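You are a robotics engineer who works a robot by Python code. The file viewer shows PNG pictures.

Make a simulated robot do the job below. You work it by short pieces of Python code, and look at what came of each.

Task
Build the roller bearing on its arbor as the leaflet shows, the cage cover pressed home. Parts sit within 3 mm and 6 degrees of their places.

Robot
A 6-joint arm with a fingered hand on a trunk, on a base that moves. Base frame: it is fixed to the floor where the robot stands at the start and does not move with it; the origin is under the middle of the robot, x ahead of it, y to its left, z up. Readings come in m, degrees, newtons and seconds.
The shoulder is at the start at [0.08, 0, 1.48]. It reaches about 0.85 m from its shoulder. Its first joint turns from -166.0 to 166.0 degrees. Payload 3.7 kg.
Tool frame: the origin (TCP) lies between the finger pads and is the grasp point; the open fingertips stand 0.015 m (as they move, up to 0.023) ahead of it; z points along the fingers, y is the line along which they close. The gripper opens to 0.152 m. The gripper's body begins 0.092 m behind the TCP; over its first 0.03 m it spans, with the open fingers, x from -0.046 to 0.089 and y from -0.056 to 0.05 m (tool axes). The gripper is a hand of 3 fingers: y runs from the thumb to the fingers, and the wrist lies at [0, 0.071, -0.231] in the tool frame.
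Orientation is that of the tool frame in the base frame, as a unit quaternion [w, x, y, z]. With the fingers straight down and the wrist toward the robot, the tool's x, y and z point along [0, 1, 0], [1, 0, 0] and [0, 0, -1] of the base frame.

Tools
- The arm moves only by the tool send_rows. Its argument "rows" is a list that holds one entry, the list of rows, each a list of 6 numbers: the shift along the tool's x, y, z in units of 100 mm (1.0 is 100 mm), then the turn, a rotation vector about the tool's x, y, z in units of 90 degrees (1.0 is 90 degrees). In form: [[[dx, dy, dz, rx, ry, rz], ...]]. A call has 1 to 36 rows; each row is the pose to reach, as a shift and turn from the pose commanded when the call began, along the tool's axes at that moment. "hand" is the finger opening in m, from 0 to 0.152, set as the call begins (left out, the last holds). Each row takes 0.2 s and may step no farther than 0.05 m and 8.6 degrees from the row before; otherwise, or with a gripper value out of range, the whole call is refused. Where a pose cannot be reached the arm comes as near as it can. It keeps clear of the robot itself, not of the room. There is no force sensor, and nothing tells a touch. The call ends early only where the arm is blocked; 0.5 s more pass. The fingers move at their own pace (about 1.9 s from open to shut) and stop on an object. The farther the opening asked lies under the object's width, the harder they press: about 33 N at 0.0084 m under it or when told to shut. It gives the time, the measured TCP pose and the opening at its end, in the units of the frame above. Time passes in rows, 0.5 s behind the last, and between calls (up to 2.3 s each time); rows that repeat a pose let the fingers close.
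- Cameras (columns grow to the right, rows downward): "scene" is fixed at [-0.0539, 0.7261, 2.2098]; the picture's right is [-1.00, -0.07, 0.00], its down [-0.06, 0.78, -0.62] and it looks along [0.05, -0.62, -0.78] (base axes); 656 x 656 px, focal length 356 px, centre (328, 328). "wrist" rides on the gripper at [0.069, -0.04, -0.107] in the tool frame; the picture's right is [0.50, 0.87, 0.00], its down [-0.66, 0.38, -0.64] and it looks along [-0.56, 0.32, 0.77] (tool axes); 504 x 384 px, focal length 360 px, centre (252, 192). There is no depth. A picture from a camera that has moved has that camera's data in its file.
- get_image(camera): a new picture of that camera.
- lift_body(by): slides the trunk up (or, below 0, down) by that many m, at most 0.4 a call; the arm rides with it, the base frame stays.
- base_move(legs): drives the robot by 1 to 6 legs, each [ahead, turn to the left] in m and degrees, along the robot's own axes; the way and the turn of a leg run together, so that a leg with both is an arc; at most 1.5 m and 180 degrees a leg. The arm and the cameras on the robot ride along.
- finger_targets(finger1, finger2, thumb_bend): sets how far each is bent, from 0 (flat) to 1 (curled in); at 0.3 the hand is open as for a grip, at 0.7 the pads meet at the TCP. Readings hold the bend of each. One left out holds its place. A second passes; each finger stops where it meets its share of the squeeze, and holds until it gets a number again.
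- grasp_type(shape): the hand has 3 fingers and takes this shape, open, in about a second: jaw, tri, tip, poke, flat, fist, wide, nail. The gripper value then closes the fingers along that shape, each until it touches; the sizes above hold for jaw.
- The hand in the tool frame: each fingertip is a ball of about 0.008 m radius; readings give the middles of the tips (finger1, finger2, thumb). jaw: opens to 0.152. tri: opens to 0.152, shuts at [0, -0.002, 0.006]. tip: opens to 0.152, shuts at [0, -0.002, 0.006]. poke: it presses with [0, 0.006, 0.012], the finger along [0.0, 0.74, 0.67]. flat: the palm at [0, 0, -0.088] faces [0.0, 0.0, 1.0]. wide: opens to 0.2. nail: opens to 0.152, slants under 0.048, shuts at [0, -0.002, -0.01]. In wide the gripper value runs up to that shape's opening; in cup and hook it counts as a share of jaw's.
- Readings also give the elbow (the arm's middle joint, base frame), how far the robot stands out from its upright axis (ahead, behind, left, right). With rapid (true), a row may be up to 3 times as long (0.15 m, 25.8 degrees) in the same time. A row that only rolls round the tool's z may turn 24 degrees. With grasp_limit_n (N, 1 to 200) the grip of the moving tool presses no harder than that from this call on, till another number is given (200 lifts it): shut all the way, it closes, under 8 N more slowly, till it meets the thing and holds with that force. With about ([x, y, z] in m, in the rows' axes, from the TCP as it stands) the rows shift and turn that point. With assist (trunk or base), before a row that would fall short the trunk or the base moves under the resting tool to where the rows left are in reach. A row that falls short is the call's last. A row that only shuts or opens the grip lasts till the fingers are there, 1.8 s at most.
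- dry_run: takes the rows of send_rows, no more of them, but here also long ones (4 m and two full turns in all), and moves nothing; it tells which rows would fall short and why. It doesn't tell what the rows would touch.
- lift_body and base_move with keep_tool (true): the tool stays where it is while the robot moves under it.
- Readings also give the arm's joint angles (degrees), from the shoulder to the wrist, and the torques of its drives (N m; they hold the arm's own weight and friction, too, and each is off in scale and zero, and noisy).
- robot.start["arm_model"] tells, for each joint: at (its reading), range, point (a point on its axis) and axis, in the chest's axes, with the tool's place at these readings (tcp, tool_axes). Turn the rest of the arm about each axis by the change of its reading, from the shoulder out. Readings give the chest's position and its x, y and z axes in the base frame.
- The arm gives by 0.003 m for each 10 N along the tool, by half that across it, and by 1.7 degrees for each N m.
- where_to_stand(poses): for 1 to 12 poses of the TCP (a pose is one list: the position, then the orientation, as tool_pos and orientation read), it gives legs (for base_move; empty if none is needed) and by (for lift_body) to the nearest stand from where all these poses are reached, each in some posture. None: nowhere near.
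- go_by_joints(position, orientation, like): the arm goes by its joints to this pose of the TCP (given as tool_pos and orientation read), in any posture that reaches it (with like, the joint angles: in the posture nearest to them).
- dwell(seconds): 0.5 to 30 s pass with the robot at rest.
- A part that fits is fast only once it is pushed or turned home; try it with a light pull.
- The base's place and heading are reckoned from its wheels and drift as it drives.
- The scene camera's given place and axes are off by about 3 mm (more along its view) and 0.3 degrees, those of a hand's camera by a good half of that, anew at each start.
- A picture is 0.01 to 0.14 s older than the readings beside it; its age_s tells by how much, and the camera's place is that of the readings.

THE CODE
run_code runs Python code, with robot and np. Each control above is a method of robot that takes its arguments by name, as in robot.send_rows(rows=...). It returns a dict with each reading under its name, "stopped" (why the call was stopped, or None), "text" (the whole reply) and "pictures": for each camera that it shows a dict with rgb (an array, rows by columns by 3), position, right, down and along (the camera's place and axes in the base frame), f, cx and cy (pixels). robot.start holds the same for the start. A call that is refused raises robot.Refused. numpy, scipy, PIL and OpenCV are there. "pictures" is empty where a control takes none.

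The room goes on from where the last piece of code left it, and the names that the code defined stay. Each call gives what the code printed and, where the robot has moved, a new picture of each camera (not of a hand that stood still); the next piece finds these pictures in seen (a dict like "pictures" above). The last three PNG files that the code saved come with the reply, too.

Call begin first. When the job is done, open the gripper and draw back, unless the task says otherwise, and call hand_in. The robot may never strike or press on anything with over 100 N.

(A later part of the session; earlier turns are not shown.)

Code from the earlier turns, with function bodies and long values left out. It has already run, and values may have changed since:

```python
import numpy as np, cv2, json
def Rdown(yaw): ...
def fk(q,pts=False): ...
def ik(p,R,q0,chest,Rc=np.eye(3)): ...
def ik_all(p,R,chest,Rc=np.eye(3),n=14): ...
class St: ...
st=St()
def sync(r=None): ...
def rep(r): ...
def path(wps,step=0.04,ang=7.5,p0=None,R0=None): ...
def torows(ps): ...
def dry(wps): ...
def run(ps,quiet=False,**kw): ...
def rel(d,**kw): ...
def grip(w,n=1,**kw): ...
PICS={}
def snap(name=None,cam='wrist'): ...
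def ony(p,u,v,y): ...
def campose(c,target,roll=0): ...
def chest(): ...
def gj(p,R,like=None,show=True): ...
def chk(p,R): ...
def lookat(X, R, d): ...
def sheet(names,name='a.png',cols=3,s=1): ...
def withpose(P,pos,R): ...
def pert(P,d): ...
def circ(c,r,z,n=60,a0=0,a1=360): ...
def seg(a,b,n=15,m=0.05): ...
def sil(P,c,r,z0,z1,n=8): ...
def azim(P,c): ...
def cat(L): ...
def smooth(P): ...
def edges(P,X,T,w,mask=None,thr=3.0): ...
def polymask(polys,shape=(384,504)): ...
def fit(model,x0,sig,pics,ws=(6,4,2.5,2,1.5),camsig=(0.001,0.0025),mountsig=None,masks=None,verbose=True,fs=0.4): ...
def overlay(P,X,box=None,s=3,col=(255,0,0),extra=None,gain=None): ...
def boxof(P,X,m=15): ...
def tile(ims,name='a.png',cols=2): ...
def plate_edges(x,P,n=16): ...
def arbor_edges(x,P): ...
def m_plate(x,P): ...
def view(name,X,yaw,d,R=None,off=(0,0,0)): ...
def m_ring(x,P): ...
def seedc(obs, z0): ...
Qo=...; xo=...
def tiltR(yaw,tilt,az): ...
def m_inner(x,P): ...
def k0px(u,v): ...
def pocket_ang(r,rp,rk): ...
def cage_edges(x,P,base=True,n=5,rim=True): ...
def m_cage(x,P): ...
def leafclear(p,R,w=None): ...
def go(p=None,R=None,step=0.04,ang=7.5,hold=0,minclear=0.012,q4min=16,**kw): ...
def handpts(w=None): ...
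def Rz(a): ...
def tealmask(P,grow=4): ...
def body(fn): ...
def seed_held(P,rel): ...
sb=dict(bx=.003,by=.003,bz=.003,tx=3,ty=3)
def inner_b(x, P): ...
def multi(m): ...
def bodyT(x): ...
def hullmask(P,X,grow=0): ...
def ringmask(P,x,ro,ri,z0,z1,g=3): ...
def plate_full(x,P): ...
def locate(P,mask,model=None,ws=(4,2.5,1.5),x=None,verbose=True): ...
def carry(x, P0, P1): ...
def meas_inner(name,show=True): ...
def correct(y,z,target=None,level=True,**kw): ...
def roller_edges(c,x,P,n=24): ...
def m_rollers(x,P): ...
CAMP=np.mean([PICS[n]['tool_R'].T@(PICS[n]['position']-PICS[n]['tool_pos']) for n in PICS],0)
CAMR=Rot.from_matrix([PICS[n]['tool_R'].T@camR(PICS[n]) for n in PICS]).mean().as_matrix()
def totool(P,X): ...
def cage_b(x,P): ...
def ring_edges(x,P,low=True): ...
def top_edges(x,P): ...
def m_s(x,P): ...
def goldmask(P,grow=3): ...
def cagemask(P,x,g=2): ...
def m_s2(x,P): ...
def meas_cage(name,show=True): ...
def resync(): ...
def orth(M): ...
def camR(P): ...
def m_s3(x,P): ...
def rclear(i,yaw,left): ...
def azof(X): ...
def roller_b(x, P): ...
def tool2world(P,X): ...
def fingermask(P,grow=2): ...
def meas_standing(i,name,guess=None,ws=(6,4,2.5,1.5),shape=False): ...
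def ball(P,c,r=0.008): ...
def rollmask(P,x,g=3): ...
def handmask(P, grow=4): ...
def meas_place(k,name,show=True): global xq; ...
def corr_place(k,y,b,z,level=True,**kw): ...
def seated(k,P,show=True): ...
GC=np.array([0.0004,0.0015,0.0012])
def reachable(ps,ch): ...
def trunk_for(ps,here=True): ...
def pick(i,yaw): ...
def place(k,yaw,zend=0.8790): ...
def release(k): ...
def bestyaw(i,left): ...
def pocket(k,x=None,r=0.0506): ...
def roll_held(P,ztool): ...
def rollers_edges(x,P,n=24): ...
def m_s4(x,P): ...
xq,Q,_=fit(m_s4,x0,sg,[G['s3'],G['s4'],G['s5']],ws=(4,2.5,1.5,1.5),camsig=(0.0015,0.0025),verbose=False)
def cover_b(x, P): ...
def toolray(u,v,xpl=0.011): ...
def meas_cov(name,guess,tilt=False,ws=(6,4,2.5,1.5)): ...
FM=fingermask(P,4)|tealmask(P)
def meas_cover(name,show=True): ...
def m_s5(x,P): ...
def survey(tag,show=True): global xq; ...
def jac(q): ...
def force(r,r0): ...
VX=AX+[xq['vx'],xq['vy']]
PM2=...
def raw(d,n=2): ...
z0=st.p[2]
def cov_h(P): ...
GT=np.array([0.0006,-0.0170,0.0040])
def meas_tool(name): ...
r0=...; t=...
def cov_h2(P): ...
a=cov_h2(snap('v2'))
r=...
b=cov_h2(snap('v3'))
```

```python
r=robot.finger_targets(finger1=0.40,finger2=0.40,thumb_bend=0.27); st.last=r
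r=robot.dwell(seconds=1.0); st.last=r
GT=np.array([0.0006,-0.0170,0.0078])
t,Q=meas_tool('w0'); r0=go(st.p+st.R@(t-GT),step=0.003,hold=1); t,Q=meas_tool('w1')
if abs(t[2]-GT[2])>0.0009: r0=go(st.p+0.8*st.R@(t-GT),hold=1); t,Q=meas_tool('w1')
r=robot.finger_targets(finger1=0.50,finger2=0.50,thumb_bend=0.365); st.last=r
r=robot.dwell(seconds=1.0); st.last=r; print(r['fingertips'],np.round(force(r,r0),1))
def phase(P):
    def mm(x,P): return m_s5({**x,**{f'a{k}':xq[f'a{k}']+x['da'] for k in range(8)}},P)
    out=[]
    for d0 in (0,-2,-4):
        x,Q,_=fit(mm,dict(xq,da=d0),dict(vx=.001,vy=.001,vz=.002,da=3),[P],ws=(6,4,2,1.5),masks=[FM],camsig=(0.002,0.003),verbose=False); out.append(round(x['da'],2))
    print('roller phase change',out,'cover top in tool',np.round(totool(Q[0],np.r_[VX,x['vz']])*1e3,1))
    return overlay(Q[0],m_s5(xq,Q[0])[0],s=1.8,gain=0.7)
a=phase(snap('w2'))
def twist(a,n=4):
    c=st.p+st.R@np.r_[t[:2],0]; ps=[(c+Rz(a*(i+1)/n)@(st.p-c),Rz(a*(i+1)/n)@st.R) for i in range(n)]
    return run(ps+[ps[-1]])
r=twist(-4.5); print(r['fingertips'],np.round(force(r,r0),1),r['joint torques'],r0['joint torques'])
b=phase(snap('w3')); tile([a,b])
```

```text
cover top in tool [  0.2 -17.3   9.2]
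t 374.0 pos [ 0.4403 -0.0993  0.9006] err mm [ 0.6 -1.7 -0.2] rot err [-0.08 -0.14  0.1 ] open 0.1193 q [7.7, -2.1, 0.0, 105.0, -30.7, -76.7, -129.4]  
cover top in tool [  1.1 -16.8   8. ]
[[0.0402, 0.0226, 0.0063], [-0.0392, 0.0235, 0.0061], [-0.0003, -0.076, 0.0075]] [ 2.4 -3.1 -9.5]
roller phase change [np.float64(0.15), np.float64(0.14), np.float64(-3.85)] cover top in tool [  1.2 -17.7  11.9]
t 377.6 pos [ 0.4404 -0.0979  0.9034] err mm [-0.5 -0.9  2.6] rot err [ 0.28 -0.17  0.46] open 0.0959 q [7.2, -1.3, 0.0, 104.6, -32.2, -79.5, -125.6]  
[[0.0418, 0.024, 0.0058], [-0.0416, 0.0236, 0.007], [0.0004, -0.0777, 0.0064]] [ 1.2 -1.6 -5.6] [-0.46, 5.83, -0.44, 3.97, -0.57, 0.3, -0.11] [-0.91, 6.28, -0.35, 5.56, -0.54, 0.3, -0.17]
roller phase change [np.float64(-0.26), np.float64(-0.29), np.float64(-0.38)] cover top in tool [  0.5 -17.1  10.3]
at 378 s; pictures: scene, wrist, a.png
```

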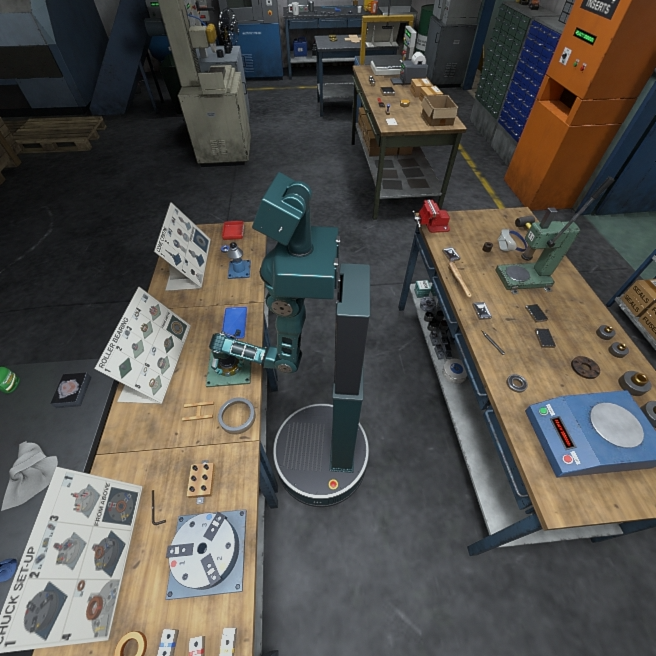

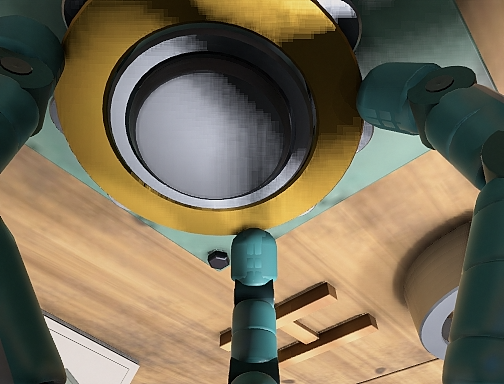

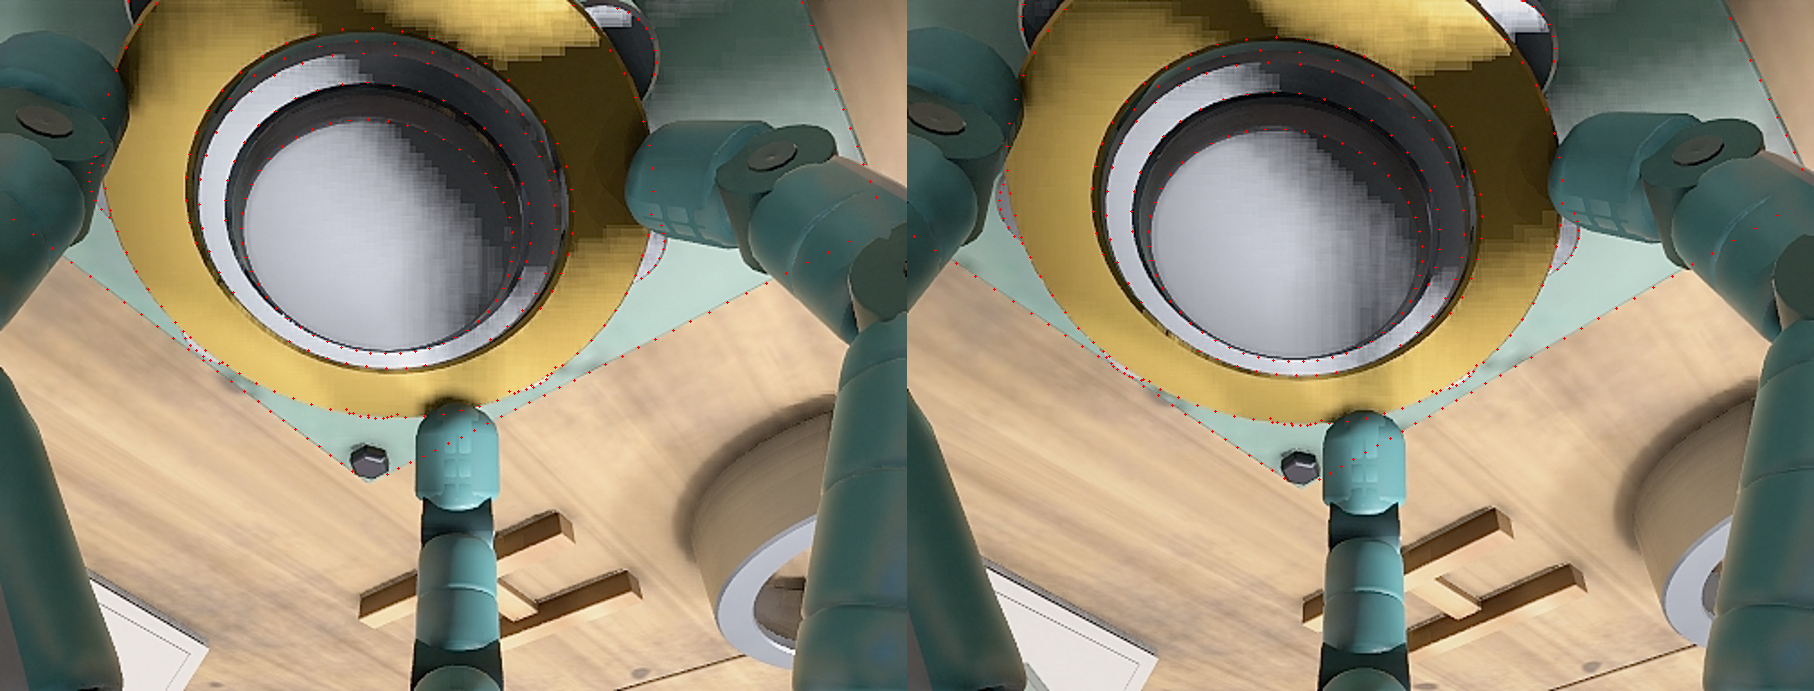

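```python
def cov_c(P,lab=''):
    def mm(x,P):
        y=dict(x)
        for k in range(8):
            a=np.radians(xq[f'a{k}']+x['da']); p=xq[f'q{k}']*np.array([np.cos(a),np.sin(a)])+[x['dx'],x['dy']]; y[f'q{k}']=np.linalg.norm(p); y[f'a{k}']=np.degrees(np.arctan2(p[1],p[0]))
        return m_s5(y,P)
    x,Q,_=fit(mm,dict(xq,da=0,dx=0,dy=0),dict(vx=.0015,vy=.0015,vz=.0003,da=.5,dx=.0005,dy=.0005,ix=.0005,iy=.0005),[P],ws=(6,4,2,1.5),masks=[FM],camsig=(0.002,0.003),verbose=False)
    print(lab,'cover',np.round([x['vx']*1e3,x['vy']*1e3],2),'ring',np.round([x['ix']*1e3,x['iy']*1e3],2),'rollers',np.round([x['dx']*1e3,x['dy']*1e3,x['da']],2),'in tool',np.round(totool(Q[0],np.r_[VX,x['vz']])*1e3,1))
for n in('v1','v2','v3','w1','w2','w3'): cov_c(PICS[n],n)
r=twist(4.5); cov_c(snap('w4'),'back')
for n in range(3):
    r=raw([0.0015,0,0]); print(np.round(force(r,r0),1),r['fingertips']); cov_c(snap(f'w5{n}'),'push')
```

```text
v1 cover [-0.61 -1.07] ring [ 0.03 -0.91] rollers [ 0.18 -0.32 -0.02] in tool [ -0.1 -16.2   3.4]
v2 cover [-0.39 -1.02] ring [ 0.26 -0.9 ] rollers [0.33 0.18 0.44] in tool [  0.4 -16.4   3.9]
v3 cover [-0.59 -1.07] ring [ 0.05 -0.92] rollers [ 0.16 -0.19  0.17] in tool [  0.5 -16.4  12.5]
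w1 cover [-0.54 -1.03] ring [ 0.11 -0.89] rollers [ 0.26 -0.35  0.14] in tool [  1.1 -16.4   8. ]
w2 cover [-0.61 -1.08] ring [ 0.04 -0.94] rollers [ 0.18 -0.33  0.14] in tool [  1.2 -17.4  12. ]
w3 cover [-0.55 -1.18] ring [ 0.01 -0.94] rollers [ 0.35 -0.35 -0.4 ] in tool [  0.5 -16.7  10.3]
t 379.1 pos [ 0.4406 -0.098   0.9037] err mm [ 0.9 -0.4  2.9] rot err [ 0.24 -0.41 -0.01] open 0.0955 q [7.9, -2.1, 0.0, 105.5, -30.3, -77.0, -129.6]  
back cover [-0.45 -1.19] ring [ 0.06 -0.93] rollers [0.31 0.08 0.27] in tool [  1.9 -16.5  10.8]
[ 2.2 -3.4 -6.1] [[0.043, 0.0252, 0.0043], [-0.0403, 0.0223, 0.0056], [0.0004, -0.0789, 0.0045]]
push cover [-0.43 -1.13] ring [ 0.09 -0.9 ] rollers [ 0.44 -0.51 -0.16] in tool [  3.2 -16.4  10.3]
[ 2.6 -3.  -6.8] [[0.043, 0.0252, 0.0043], [-0.041, 0.024, 0.0063], [0.0, -0.0783, 0.0059]]
push cover [-0.5  -1.18] ring [ 0.04 -0.94] rollers [ 0.37 -0.3  -0.01] in tool [  3.2 -15.6  10.3]
[ 2.1 -2.7 -5.5] [[0.0441, 0.025, 0.0032], [-0.041, 0.024, 0.0063], [0.0, -0.0783, 0.0059]]
push cover [-0.49 -1.2 ] ring [ 0.11 -0.97] rollers [ 0.45 -0.46  0.02] in tool [  4.6 -15.1   9.6]
at 381 s; pictures: scene, wrist
```

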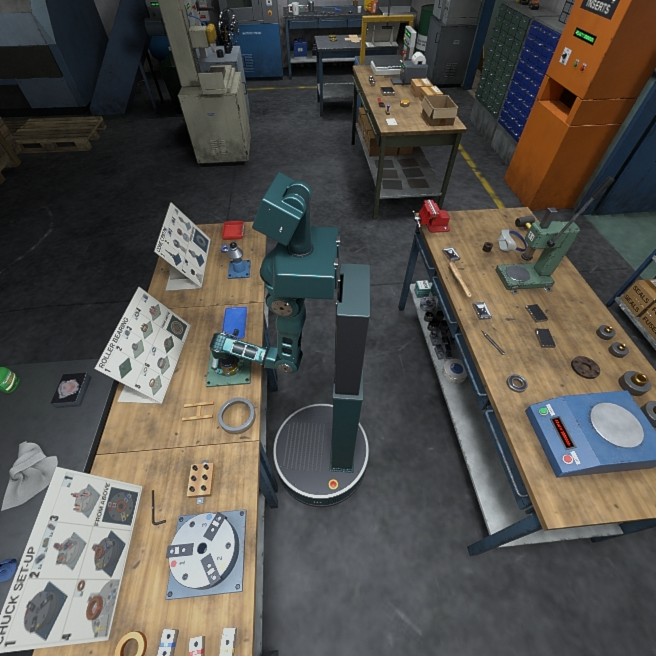

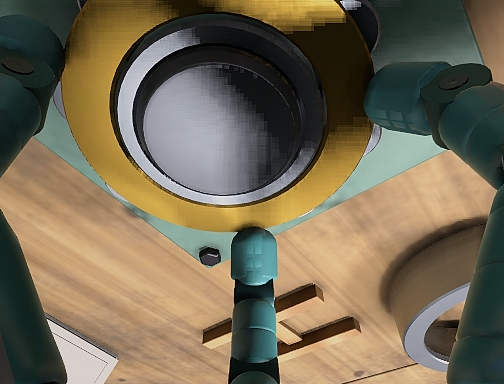

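```python
r=robot.finger_targets(finger1=0.40,finger2=0.30,thumb_bend=0.27); st.last=r
r=robot.dwell(seconds=1.0); st.last=r; print(r['fingertips'])
GT=np.array([0.0006,-0.0160,0.0030])
t,Q=meas_tool('x0'); go(st.p+st.R@np.r_[(t-GT)[:2],0],quiet=True); t,Q=meas_tool('x0'); go(st.p+st.R@(t-GT),step=0.003,hold=1,quiet=True); t,Q=meas_tool('x1')
f1=np.array(st.last['fingertips'][0])+[0.0005,0.0013,0]; v=(t-f1)[:2]; gap=np.linalg.norm(v)-0.0625; u=st.R@np.r_[v/np.linalg.norm(v),0]; print('gap',gap,'dir',np.degrees(np.arctan2(u[1],u[0])))
r0=go(st.p+u*(gap-0.004),step=0.003,hold=1,quiet=True); cov_c(snap('x2'),'start')
for n in range(9):
    r=raw(u*0.001); F=force(r,r0); print(n,'F along',round(F@u,1),np.round(F,1),r['fingertips'][0]); cov_c(snap(f'x3{n}'),'   ')
    if F@u>5: break
```

```text
[[0.0572, 0.0335, 0.0064], [-0.0705, 0.04, 0.0072], [0.0004, -0.0888, 0.004]]
cover top in tool [  4.6 -14.2   8.1]
cover top in tool [  0.8 -16.2   8.1]
cover top in tool [  0.7 -16.1   3.3]
gap 0.013934174311222153 dir -10.071450921076739
start cover [-0.04 -0.94] ring [ 0.44 -0.77] rollers [ 0.06 -0.58 -0.07] in tool [ 8.2 -8.8  2.8]
0 F along -0.3 [-0.2  0.5  0.8] [0.0572, 0.0335, 0.0064]
    cover [-0.28 -1.14] ring [ 0.23 -0.89] rollers [ 0.51 -0.32 -0.24] in tool [ 8.9 -8.2  2.8]
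1 F along -0.9 [-0.8  0.7  1.4] [0.0572, 0.0335, 0.0064]
    cover [-0.17 -1.04] ring [ 0.35 -0.82] rollers [ 0.64 -0.26 -0.27] in tool [10.  -7.6  2.7]
2 F along 0.6 [ 0.7  0.1 -0.1] [0.0572, 0.0335, 0.0064]
    cover [-0.15 -1.04] ring [ 0.39 -0.78] rollers [ 0.69 -0.26 -0.22] in tool [10.8 -7.3  2.6]
3 F along 1.5 [ 1.6  0.5 -0.2] [0.0571, 0.033, 0.0072]
    cover [-0.27 -1.11] ring [ 0.31 -0.85] rollers [ 0.58 -0.3  -0.15] in tool [10.7 -7.3  2.9]
4 F along 1.3 [ 1.2 -0.5  0.7] [0.0571, 0.033, 0.0072]
    cover [-0.18 -1.12] ring [ 0.37 -0.84] rollers [ 0.56 -0.03 -0.05] in tool [10.8 -6.4  2.9]
5 F along 1.1 [ 1.1 -0.3  1.2] [0.0583, 0.0343, 0.0049]
    cover [-0.19 -1.15] ring [ 0.36 -0.85] rollers [ 0.63 -0.31 -0.21] in tool [11.8 -5.9  2.4]
6 F along 4.7 [ 4.6 -0.5 -1. ] [0.0566, 0.0332, 0.0061]
    cover [-0.2  -1.13] ring [ 0.33 -0.86] rollers [ 0.6  -0.38 -0.08] in tool [11.7 -6.2  2.8]
7 F along 4.7 [ 4.6 -0.5  0.7] [0.0566, 0.0332, 0.0061]
    cover [ 0.68 -1.3 ] ring [ 0.22 -0.91] rollers [ 1.25 -0.29 -0.45] in tool [11.9 -5.5  2.3]
8 F along 4.4 [ 4.3 -1.   0.9] [0.0582, 0.0337, 0.0063]
    cover [ 1.   -1.16] ring [ 0.5  -0.79] rollers [ 1.13 -0.45 -0.08] in tool [13.2 -4.6  3. ]
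at 393 s; pictures: scene, wrist
```

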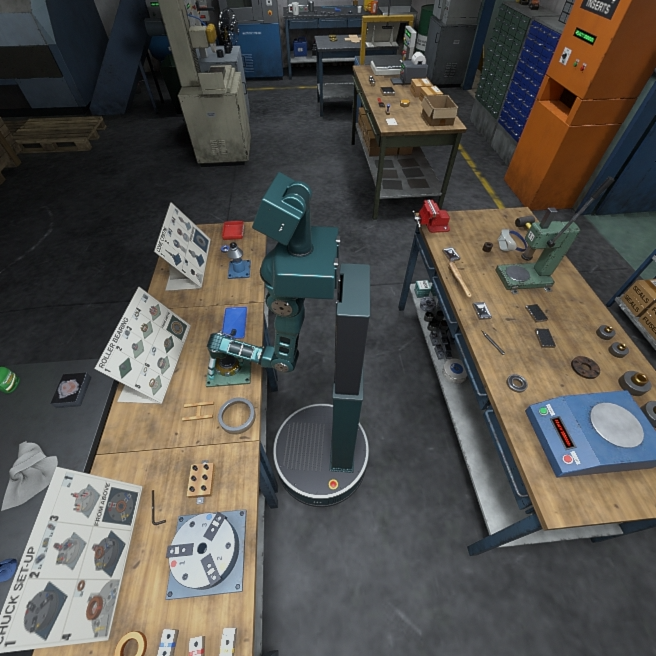

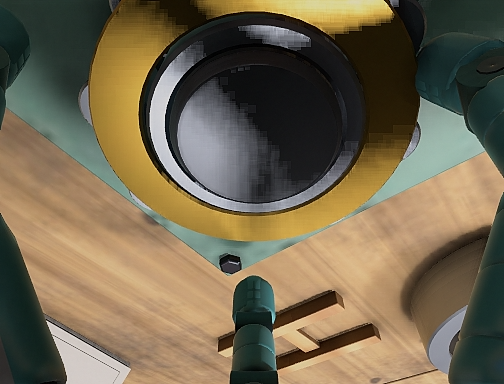

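```python
go(st.p-u*0.012,step=0.004,quiet=True); rel([0,0,0.04],step=0.012,quiet=True)
xq.update(vx=0.0004,vy=-0.0009)
Q=survey('y')
def m_outer0(x,P):
    c=np.array([x['cx'],x['cy']]); az=azim(P,c)
    return cat([circ(c,x['ro'],x['z'],60),circ(c,x['ri'],x['z'],60),circ(c,x['Ro'],x['zb'],20,az-50,az+50)])
P=Qo[0]; c=(xo['cx'],xo['cy']); az=azim(P,c)
tile([overlay(P,circ(c,0.0635,0.842,60,az+100,az+260)[0],(140,130,370,255),s=7,gain=0.6,extra=[(circ(c,0.057,0.8735,60,az+100,az+260)[0],(0,255,0))])],'b.png')
```

```text
{'vx': 0.00036, 'vy': -0.0009, 'vz': 0.89136, 'vtx': 0.05257, 'vty': 0.03032, 'ix': -0.00019, 'iy': -0.00064}
[np.float64(51.8), np.float64(50.9), np.float64(49.9), np.float64(50.0), np.float64(51.0), np.float64(51.0), np.float64(51.4), np.float64(50.9)] [np.float64(8.6), np.float64(9.9), np.float64(9.0), np.float64(9.6), np.float64(9.6), np.float64(9.8), np.float64(9.2), np.float64(8.9)]
at 400 s; pictures: scene, wrist, a.png, b.png
```

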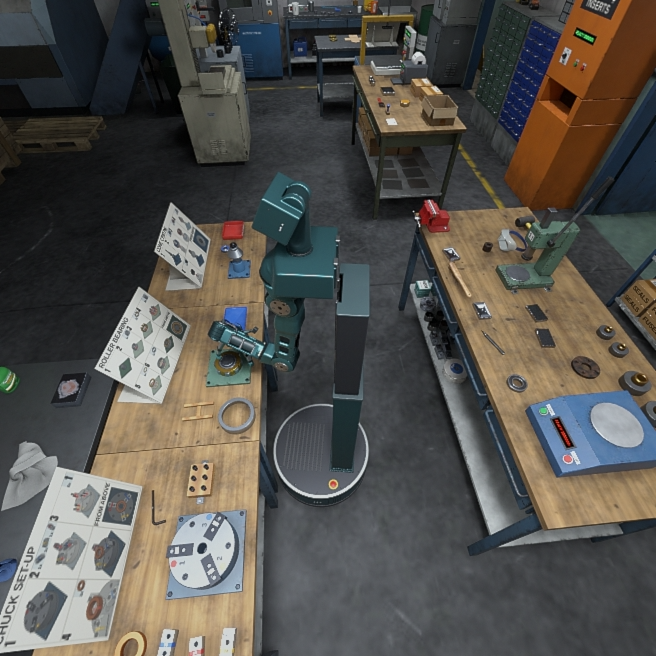

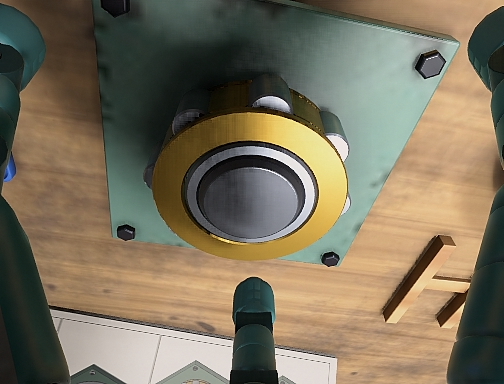

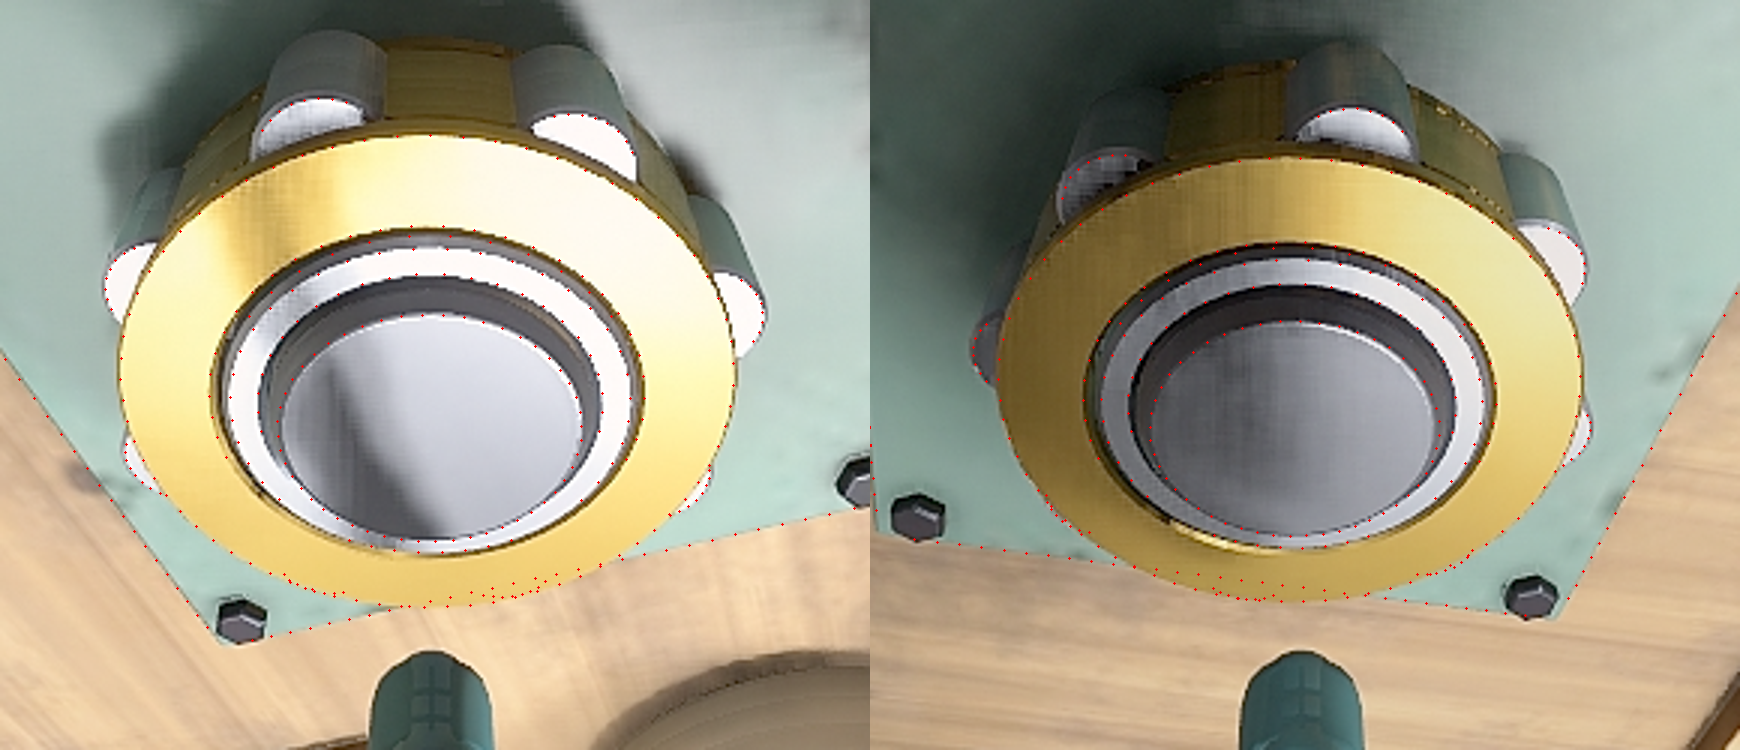

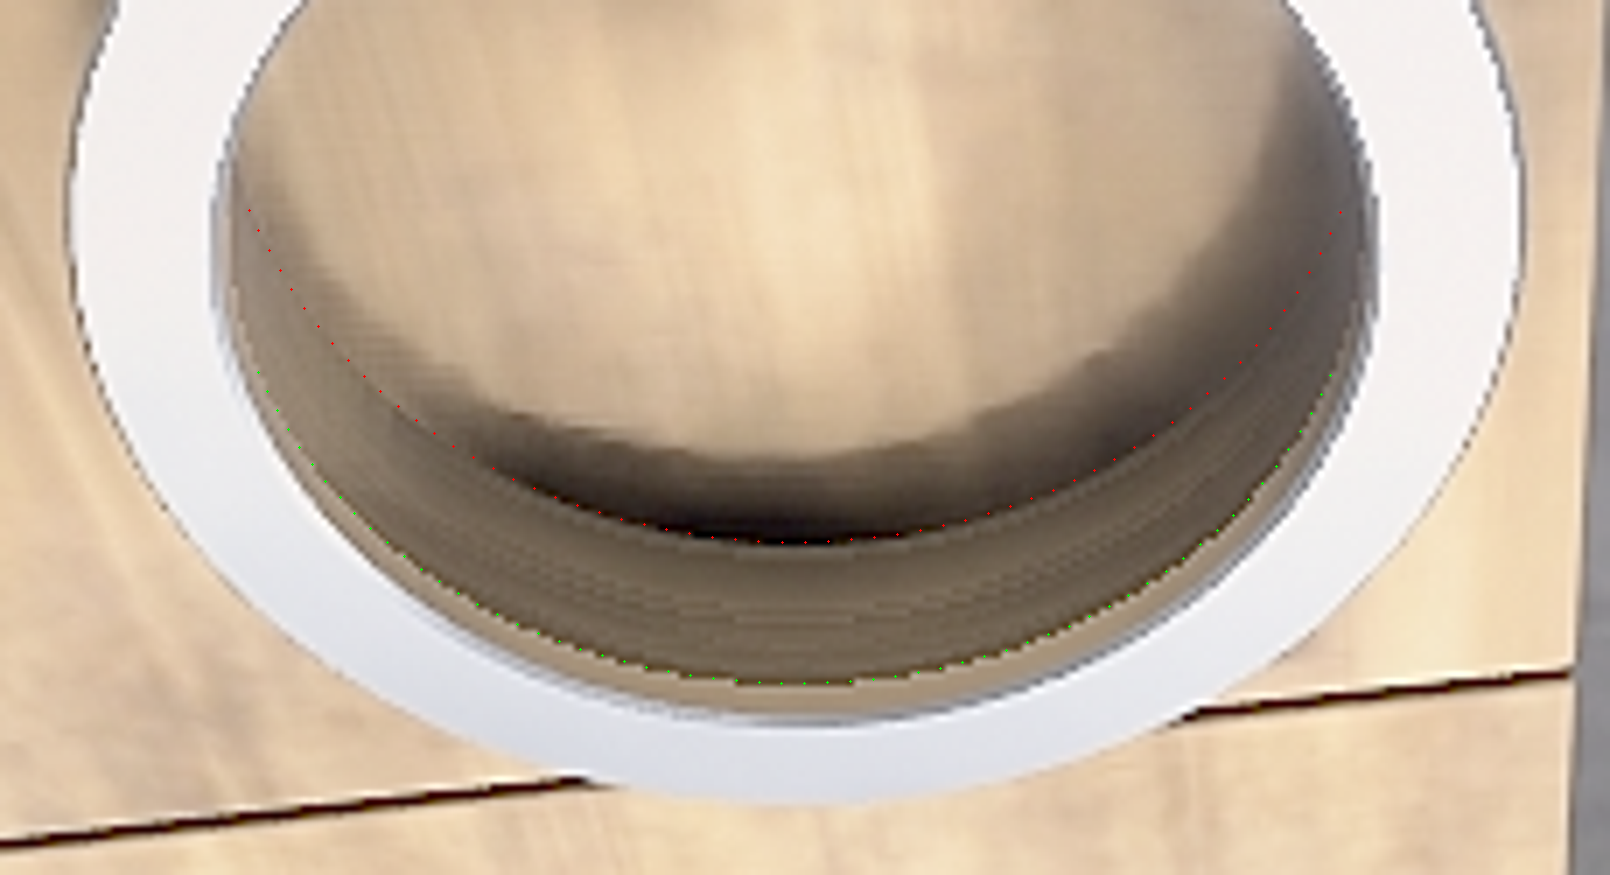

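```python
resync(); go([0.40,0.0,0.95],Rdown(135),quiet=True)
r=robot.grasp_type(shape='wide'); st.last=r; print(r['fingertips'],r['opening'])
Ro_=Rdown(150); OC=np.array([xo['cx'],xo['cy']])
p=np.r_[OC,0.93]+[0,-0.035,0]
trunk_for(path([(p,Ro_),(np.r_[OC,0.865],Ro_)]))
r=go(p,Ro_,hand=0.166,grasp_limit_n=200,hold=4); print(r['fingertips'],r['opening'])
P=snap('o2')
def outer_b(x,P):  # origin at top centre
    c=np.zeros(2); az=azim(P,c)
    return cat([circ(c,x['ro'],0,60),circ(c,x['ri'],0,40,az+50,az+310),circ(c,x['Ri'],-x['c1'],24,az-50,az+50),circ(c,x['Ri'],-x['c1'],24,az+100,az+260),circ(c,x['Ri'],-x['lip'],20,az+125,az+235),circ(c,x['rb'],-x['hb'],24,az+110,az+250),circ(c,x['Ro'],-x['c2'],20,az-55,az+55)])
m_outb=body(outer_b)
sh_o=dict(ro=0.0708,ri=0.0579,Ri=0.057,c1=0.001,lip=0.0062,rb=0.0635,hb=0.0377,Ro=0.072,c2=0.0012)
x,_,_=fit(m_outb,dict(sh_o,bx=OC[0],by=OC[1],bz=0.8797,tx=0,ty=0),dict(bx=.003,by=.003,bz=.002),[P],ws=(6,4,2.5,1.5),camsig=None,masks=[fingermask(P,3)])
tile([overlay(P,m_outb(x,P)[0],s=3,gain=0.7)])
```

```text
[[0.0939, 0.0548, -0.0077], [-0.0934, 0.0544, -0.0088], [0.0015, -0.108, -0.0112]] 0.1968
t 404.3 pos [0.3564 0.085  0.928 ] err mm [-1.5 -1.4 -2. ] rot err [-0.04 -0.16  0.26] open 0.1643 q [-34.8, -13.8, 0.0, 122.3, -35.7, -88.8, -121.0]  
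[[0.079, 0.046, 0.002], [-0.0788, 0.0441, 0.0016], [-0.0001, -0.0912, 0.0018]] 0.1643
{'bx': (0.35812, 6e-05), 'by': (0.12149, 7e-05), 'bz': (0.87944, 0.00011)}
med res [(0.18, 200)]
at 404 s; pictures: scene, wrist, a.png
```

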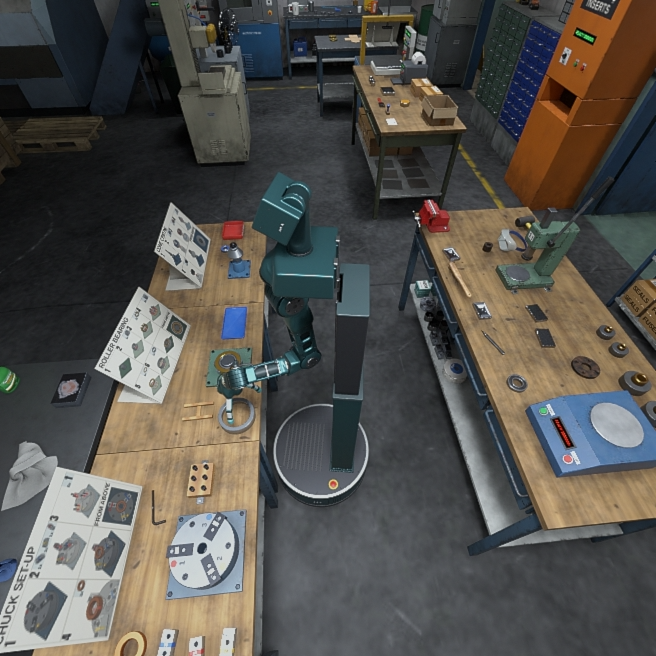

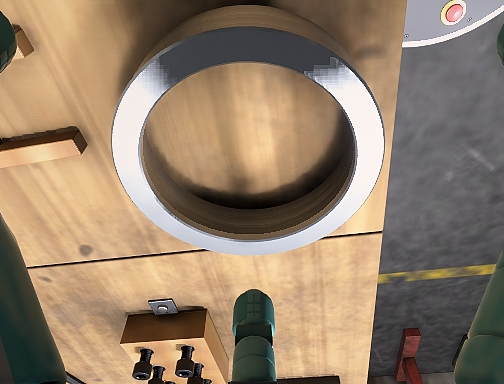

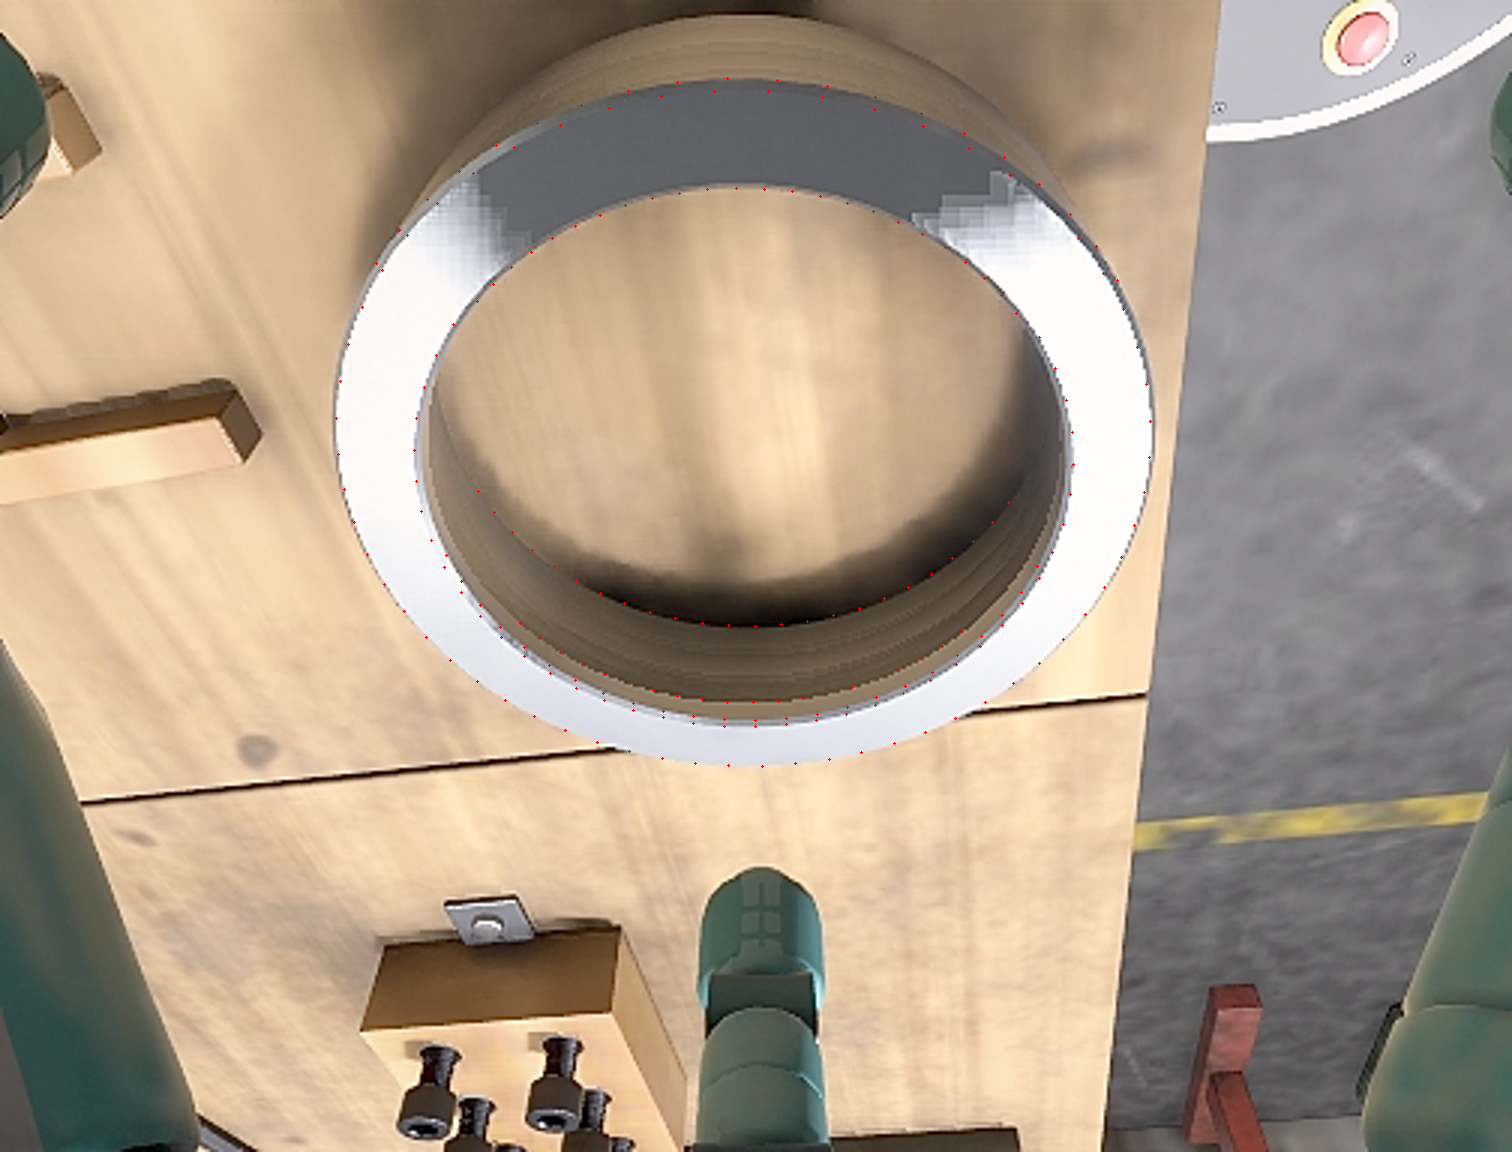

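```python
import inspect
print(st.p, st.R)
print(st.last['text'])
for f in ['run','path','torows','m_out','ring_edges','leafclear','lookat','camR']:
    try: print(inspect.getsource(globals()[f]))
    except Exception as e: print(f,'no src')
print(sb, CAMP, CAMR)
P=snap('o3')
tile([overlay(P,m_outb(x,P)[0],s=2.5,gain=0.7)])
```

```text
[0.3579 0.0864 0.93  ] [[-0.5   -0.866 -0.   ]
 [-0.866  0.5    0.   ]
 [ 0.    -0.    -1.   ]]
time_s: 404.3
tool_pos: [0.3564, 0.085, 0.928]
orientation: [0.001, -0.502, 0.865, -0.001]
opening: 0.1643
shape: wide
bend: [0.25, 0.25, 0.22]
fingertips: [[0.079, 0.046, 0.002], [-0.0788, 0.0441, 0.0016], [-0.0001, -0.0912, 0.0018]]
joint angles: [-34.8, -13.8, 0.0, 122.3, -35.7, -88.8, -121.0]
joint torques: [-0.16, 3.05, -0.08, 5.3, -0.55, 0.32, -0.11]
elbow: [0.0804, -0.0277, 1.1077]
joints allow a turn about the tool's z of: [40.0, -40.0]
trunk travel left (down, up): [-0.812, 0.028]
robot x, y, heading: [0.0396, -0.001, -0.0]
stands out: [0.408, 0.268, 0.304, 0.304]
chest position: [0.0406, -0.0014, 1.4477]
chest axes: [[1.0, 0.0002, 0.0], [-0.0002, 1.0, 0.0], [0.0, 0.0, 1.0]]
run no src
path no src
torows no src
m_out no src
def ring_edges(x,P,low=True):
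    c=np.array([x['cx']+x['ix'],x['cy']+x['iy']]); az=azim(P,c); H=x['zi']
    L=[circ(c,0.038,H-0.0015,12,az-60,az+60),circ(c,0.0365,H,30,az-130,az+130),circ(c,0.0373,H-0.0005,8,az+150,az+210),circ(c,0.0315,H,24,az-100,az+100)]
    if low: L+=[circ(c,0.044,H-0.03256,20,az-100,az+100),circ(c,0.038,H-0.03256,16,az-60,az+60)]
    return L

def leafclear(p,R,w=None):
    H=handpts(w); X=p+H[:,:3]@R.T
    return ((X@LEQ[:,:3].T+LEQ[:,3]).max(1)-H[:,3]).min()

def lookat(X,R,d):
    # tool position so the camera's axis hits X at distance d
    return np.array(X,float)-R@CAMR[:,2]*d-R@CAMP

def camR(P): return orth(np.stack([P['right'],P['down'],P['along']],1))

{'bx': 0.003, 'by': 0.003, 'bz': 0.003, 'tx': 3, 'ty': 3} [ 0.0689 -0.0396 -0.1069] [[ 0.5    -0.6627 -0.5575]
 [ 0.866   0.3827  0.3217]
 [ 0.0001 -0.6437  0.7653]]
at 404 s; pictures: a.png
```

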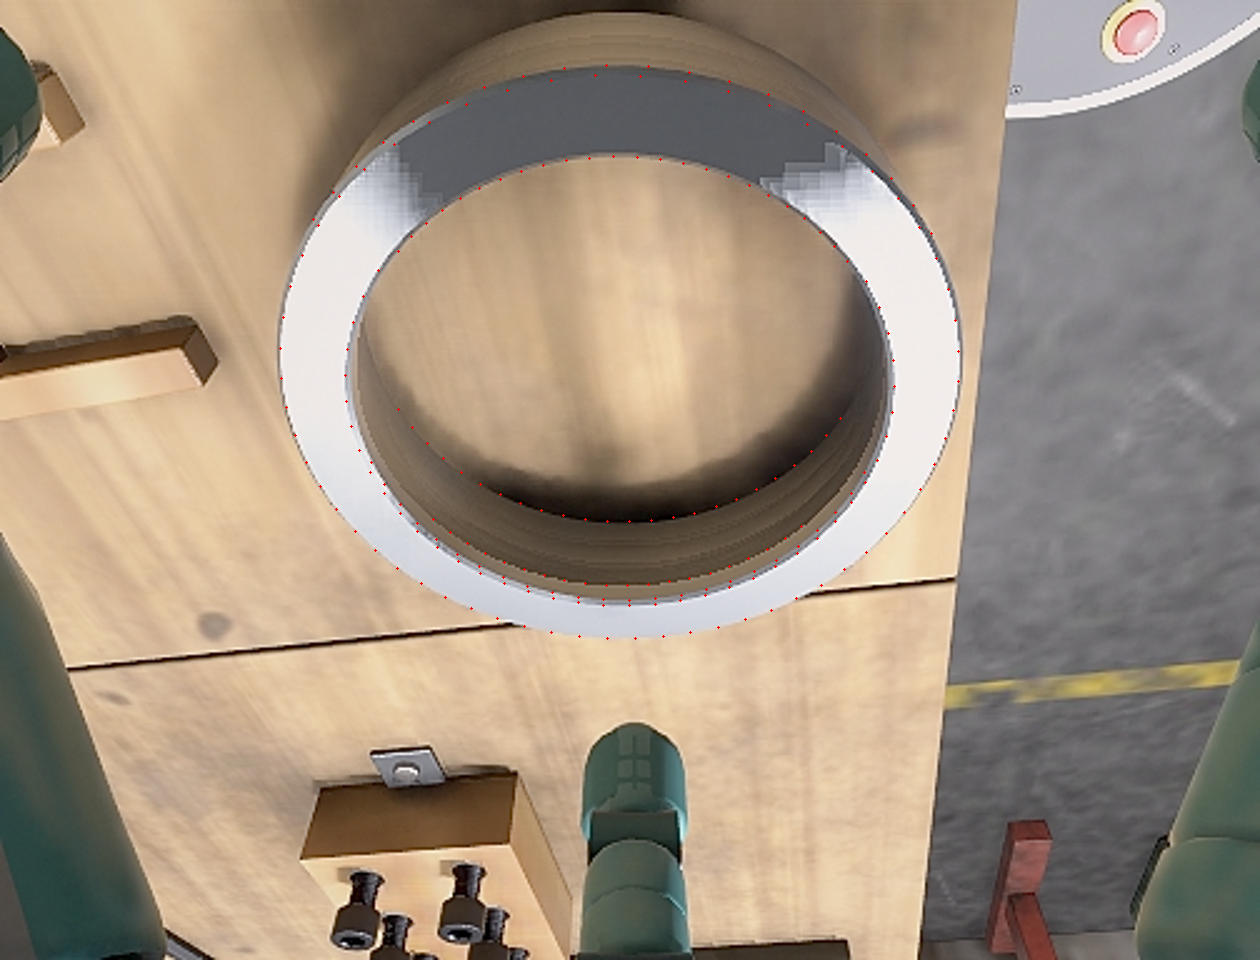

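```python
S=snap('s9',cam='scene')
from PIL import Image
def pr(P,X):
    X=np.atleast_2d(X)-np.array(P['position']); c=X@camR(P); return np.stack([P['cx']+P['f']*c[:,0]/c[:,2],P['cy']+P['f']*c[:,1]/c[:,2]],1)
uv=pr(S,[0.45,0.0,0.85])[0]; print(uv)
im=Image.fromarray(S['rgb']).crop((int(uv[0]-110),int(uv[1]-110),int(uv[0]+110),int(uv[1]+110))).resize((1100,1100),Image.BICUBIC); im.save('a.png')
def hit(P,u,v,z):
    d=camR(P)@np.array([(u-P['cx'])/P['f'],(v-P['cy'])/P['f'],1]); p=np.array(P['position']); return p+d*(z-p[2])/d[2]
for (u,v,z) in [(320,785,.84),(515,772,.84),(410,785,.84),(215,362,.84),(190,318,.84),(80,120,.84),(1000,200,.84),(950,650,.84)]:
    h=hit(P,u/2.5,v/2.5,z); print(np.round(h,3), round(np.hypot(h[0]-x['bx'],h[1]-x['by']),3))
for tp in st.last['fingertips']: print(np.round(np.array([x['bx'],x['by'],0.87])+st.R@np.array(tp),3))
```

```text
[223.8352 386.4529]
[0.478 0.329 0.84 ] 0.24
[0.4   0.319 0.84 ] 0.202
[0.443 0.329 0.84 ] 0.224
[0.462 0.132 0.84 ] 0.105
[0.465 0.119 0.84 ] 0.107
[0.473 0.071 0.84 ] 0.126
[0.273 0.088 0.84 ] 0.091
[0.248 0.244 0.84 ] 0.165
[0.279 0.076 0.868]
[0.359 0.212 0.868]
[0.437 0.076 0.868]
at 404 s; pictures: a.png
```

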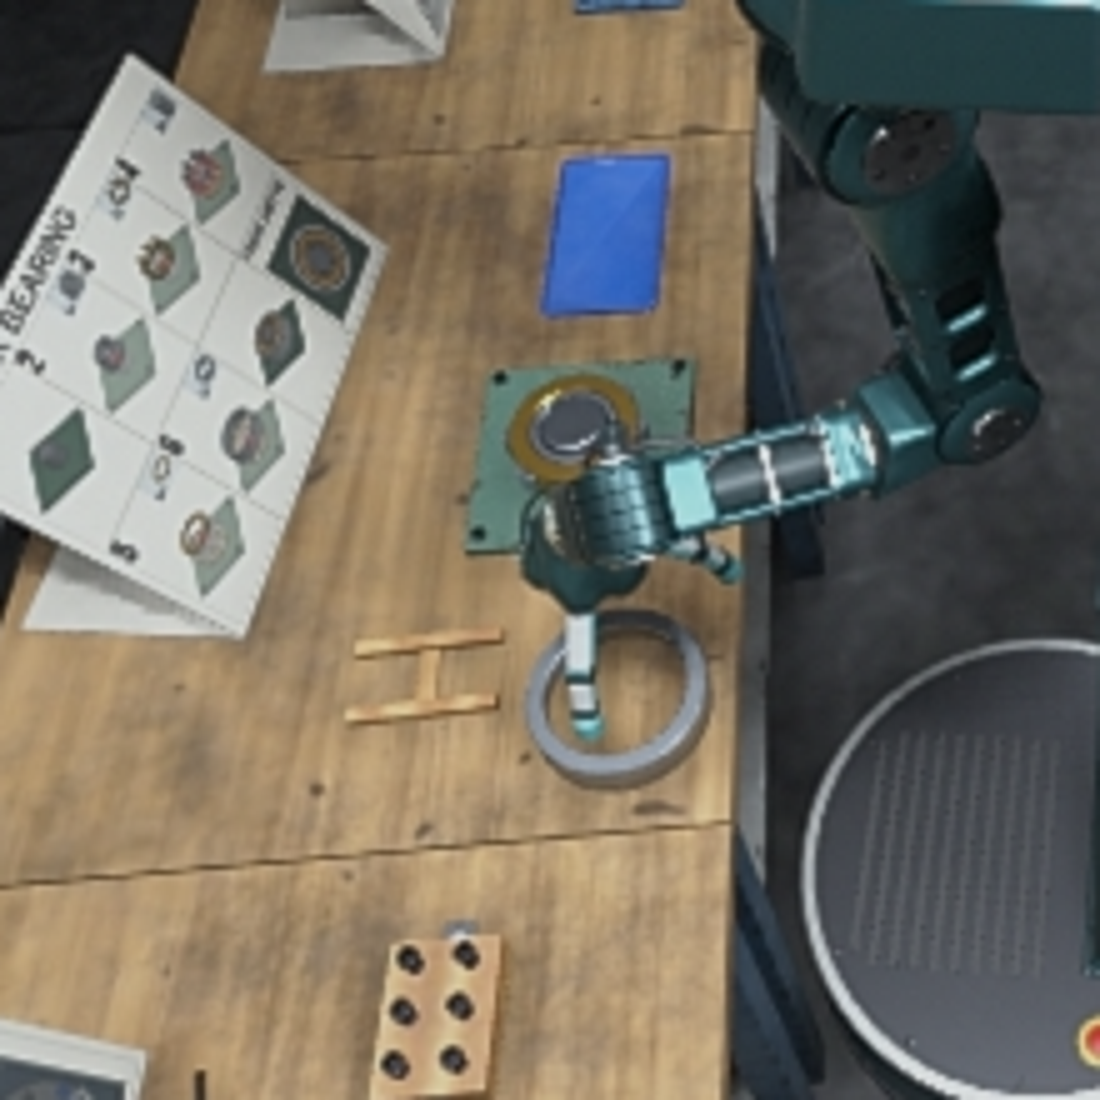

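```python
Ro_=Rdown(150)
ho={'x':dict(x),'P':PICS['o2']}
c=np.array([x['bx'],x['by'],0.915])-Ro_@np.array([GC[0],GC[1],0])
r=go(c,Ro_,hold=3,quiet=True)
P=snap('o4')
x4,_,_=fit(m_outb,x,{'bx':.003,'by':.003,'bz':.002},[P],ws=(5,3,2,1.5),camsig=None,masks=[fingermask(P)],verbose=False)
print(r['tool_pos'],r['orientation'],{k:round(float(x4[k]),4) for k in('bx','by','bz')},np.round(totool(P,bodyT(x4)[1])*1e3,1))
tile([overlay(P,m_outb(x4,P)[0],s=2.5,gain=0.7)])
```

```text
[0.3582, 0.1225, 0.9142] [0.001, -0.502, 0.865, -0.001] {'bx': 0.3583, 'by': 0.1213, 'bz': 0.8803} [ 0.5 -0.7 35. ]
at 405 s; pictures: scene, wrist, a.png
```

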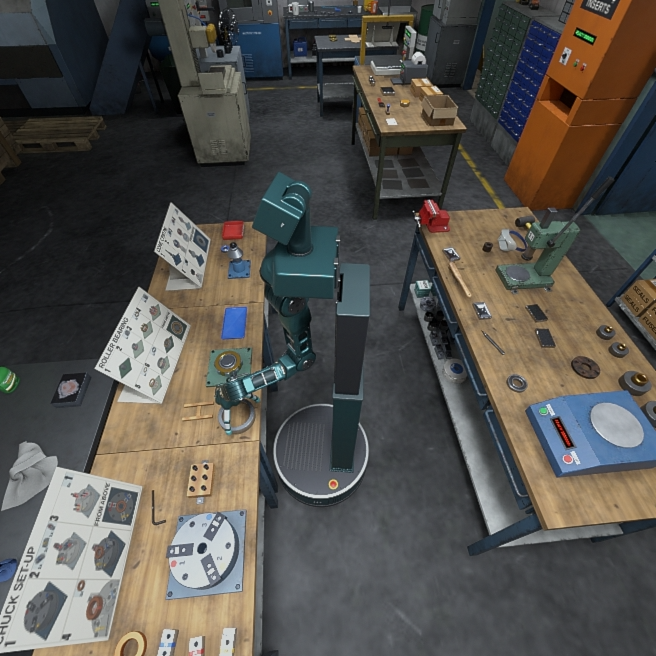

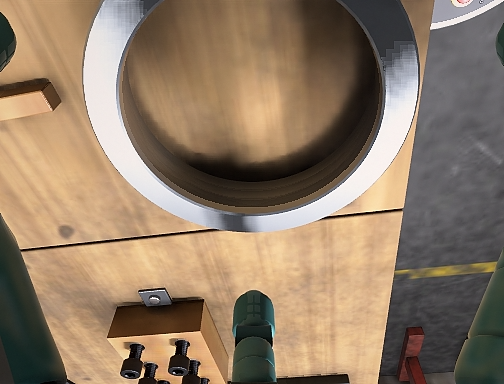

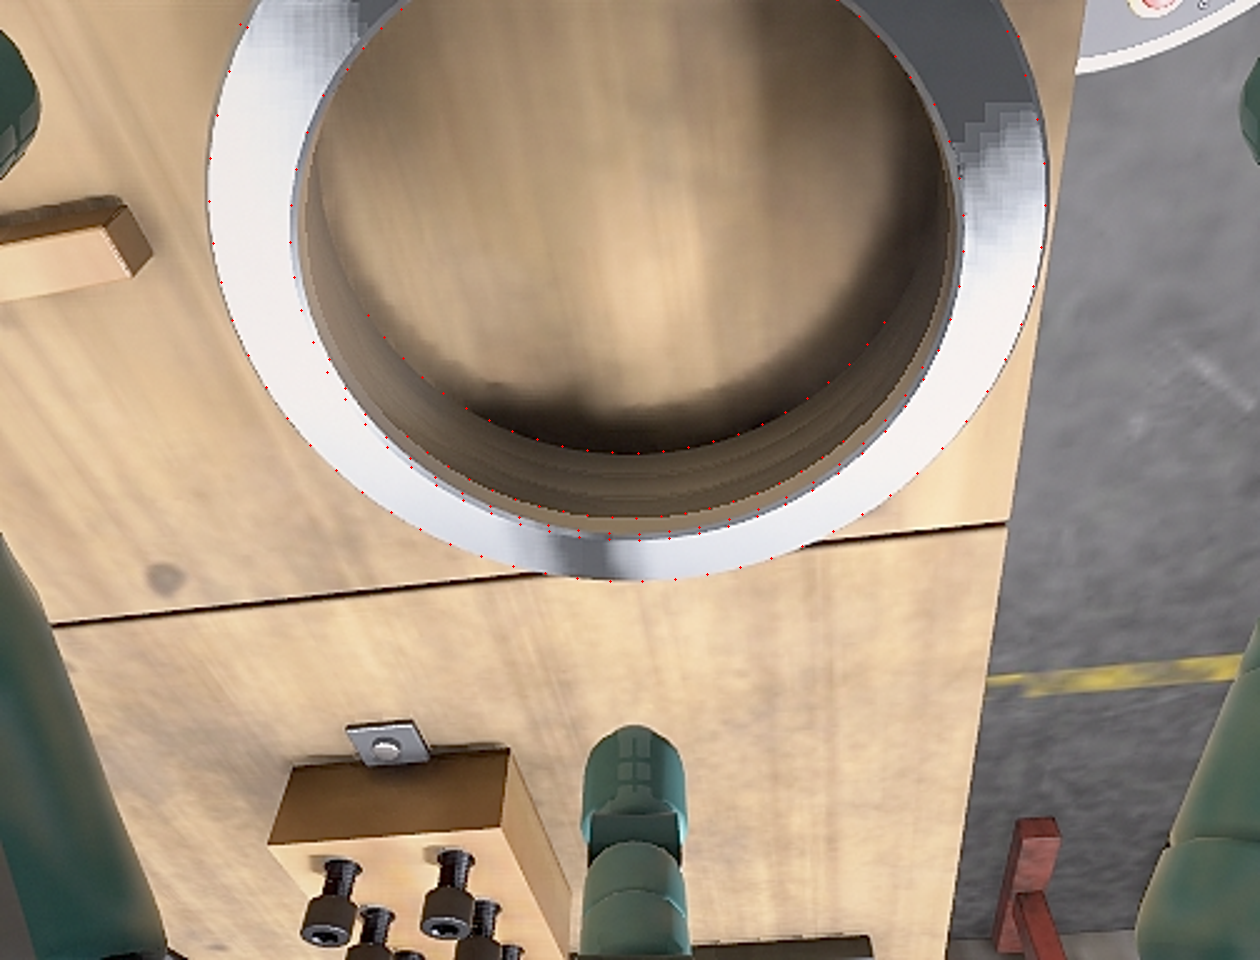

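```python
tt=totool(P,bodyT(x4)[1]); d=Ro_@np.array([tt[0]-GC[0],tt[1]-GC[1],tt[2]+0.011])
print(d)
rel([d[0],d[1],0],hold=1,quiet=True)
r=go(st.p+[0,0,d[2]],Ro_,step=0.012,hold=3,quiet=True); r_pre=r
P=snap('o5')
x5,_,_=fit(m_outb,x4,{'bx':.003,'by':.003,'bz':.002},[P],ws=(5,3,2,1.5),camsig=None,masks=[fingermask(P)],verbose=False)
print(r['tool_pos'],r['orientation'],r['stopped'],{k:round(float(x5[k]),4) for k in('bx','by','bz')},np.round(totool(P,bodyT(x5)[1])*1e3,1))
tile([overlay(P,m_outb(x5,P)[0],s=2.5,gain=0.7)])
```

```text
[ 0.0018 -0.0012 -0.046 ]
[0.3612, 0.1182, 0.8689] [0.001, -0.502, 0.865, -0.001] None {'bx': 0.3591, 'by': 0.1211, 'bz': 0.8802} [ -0.9   3.8 -11.1]
at 408 s; pictures: scene, wrist, a.png
```

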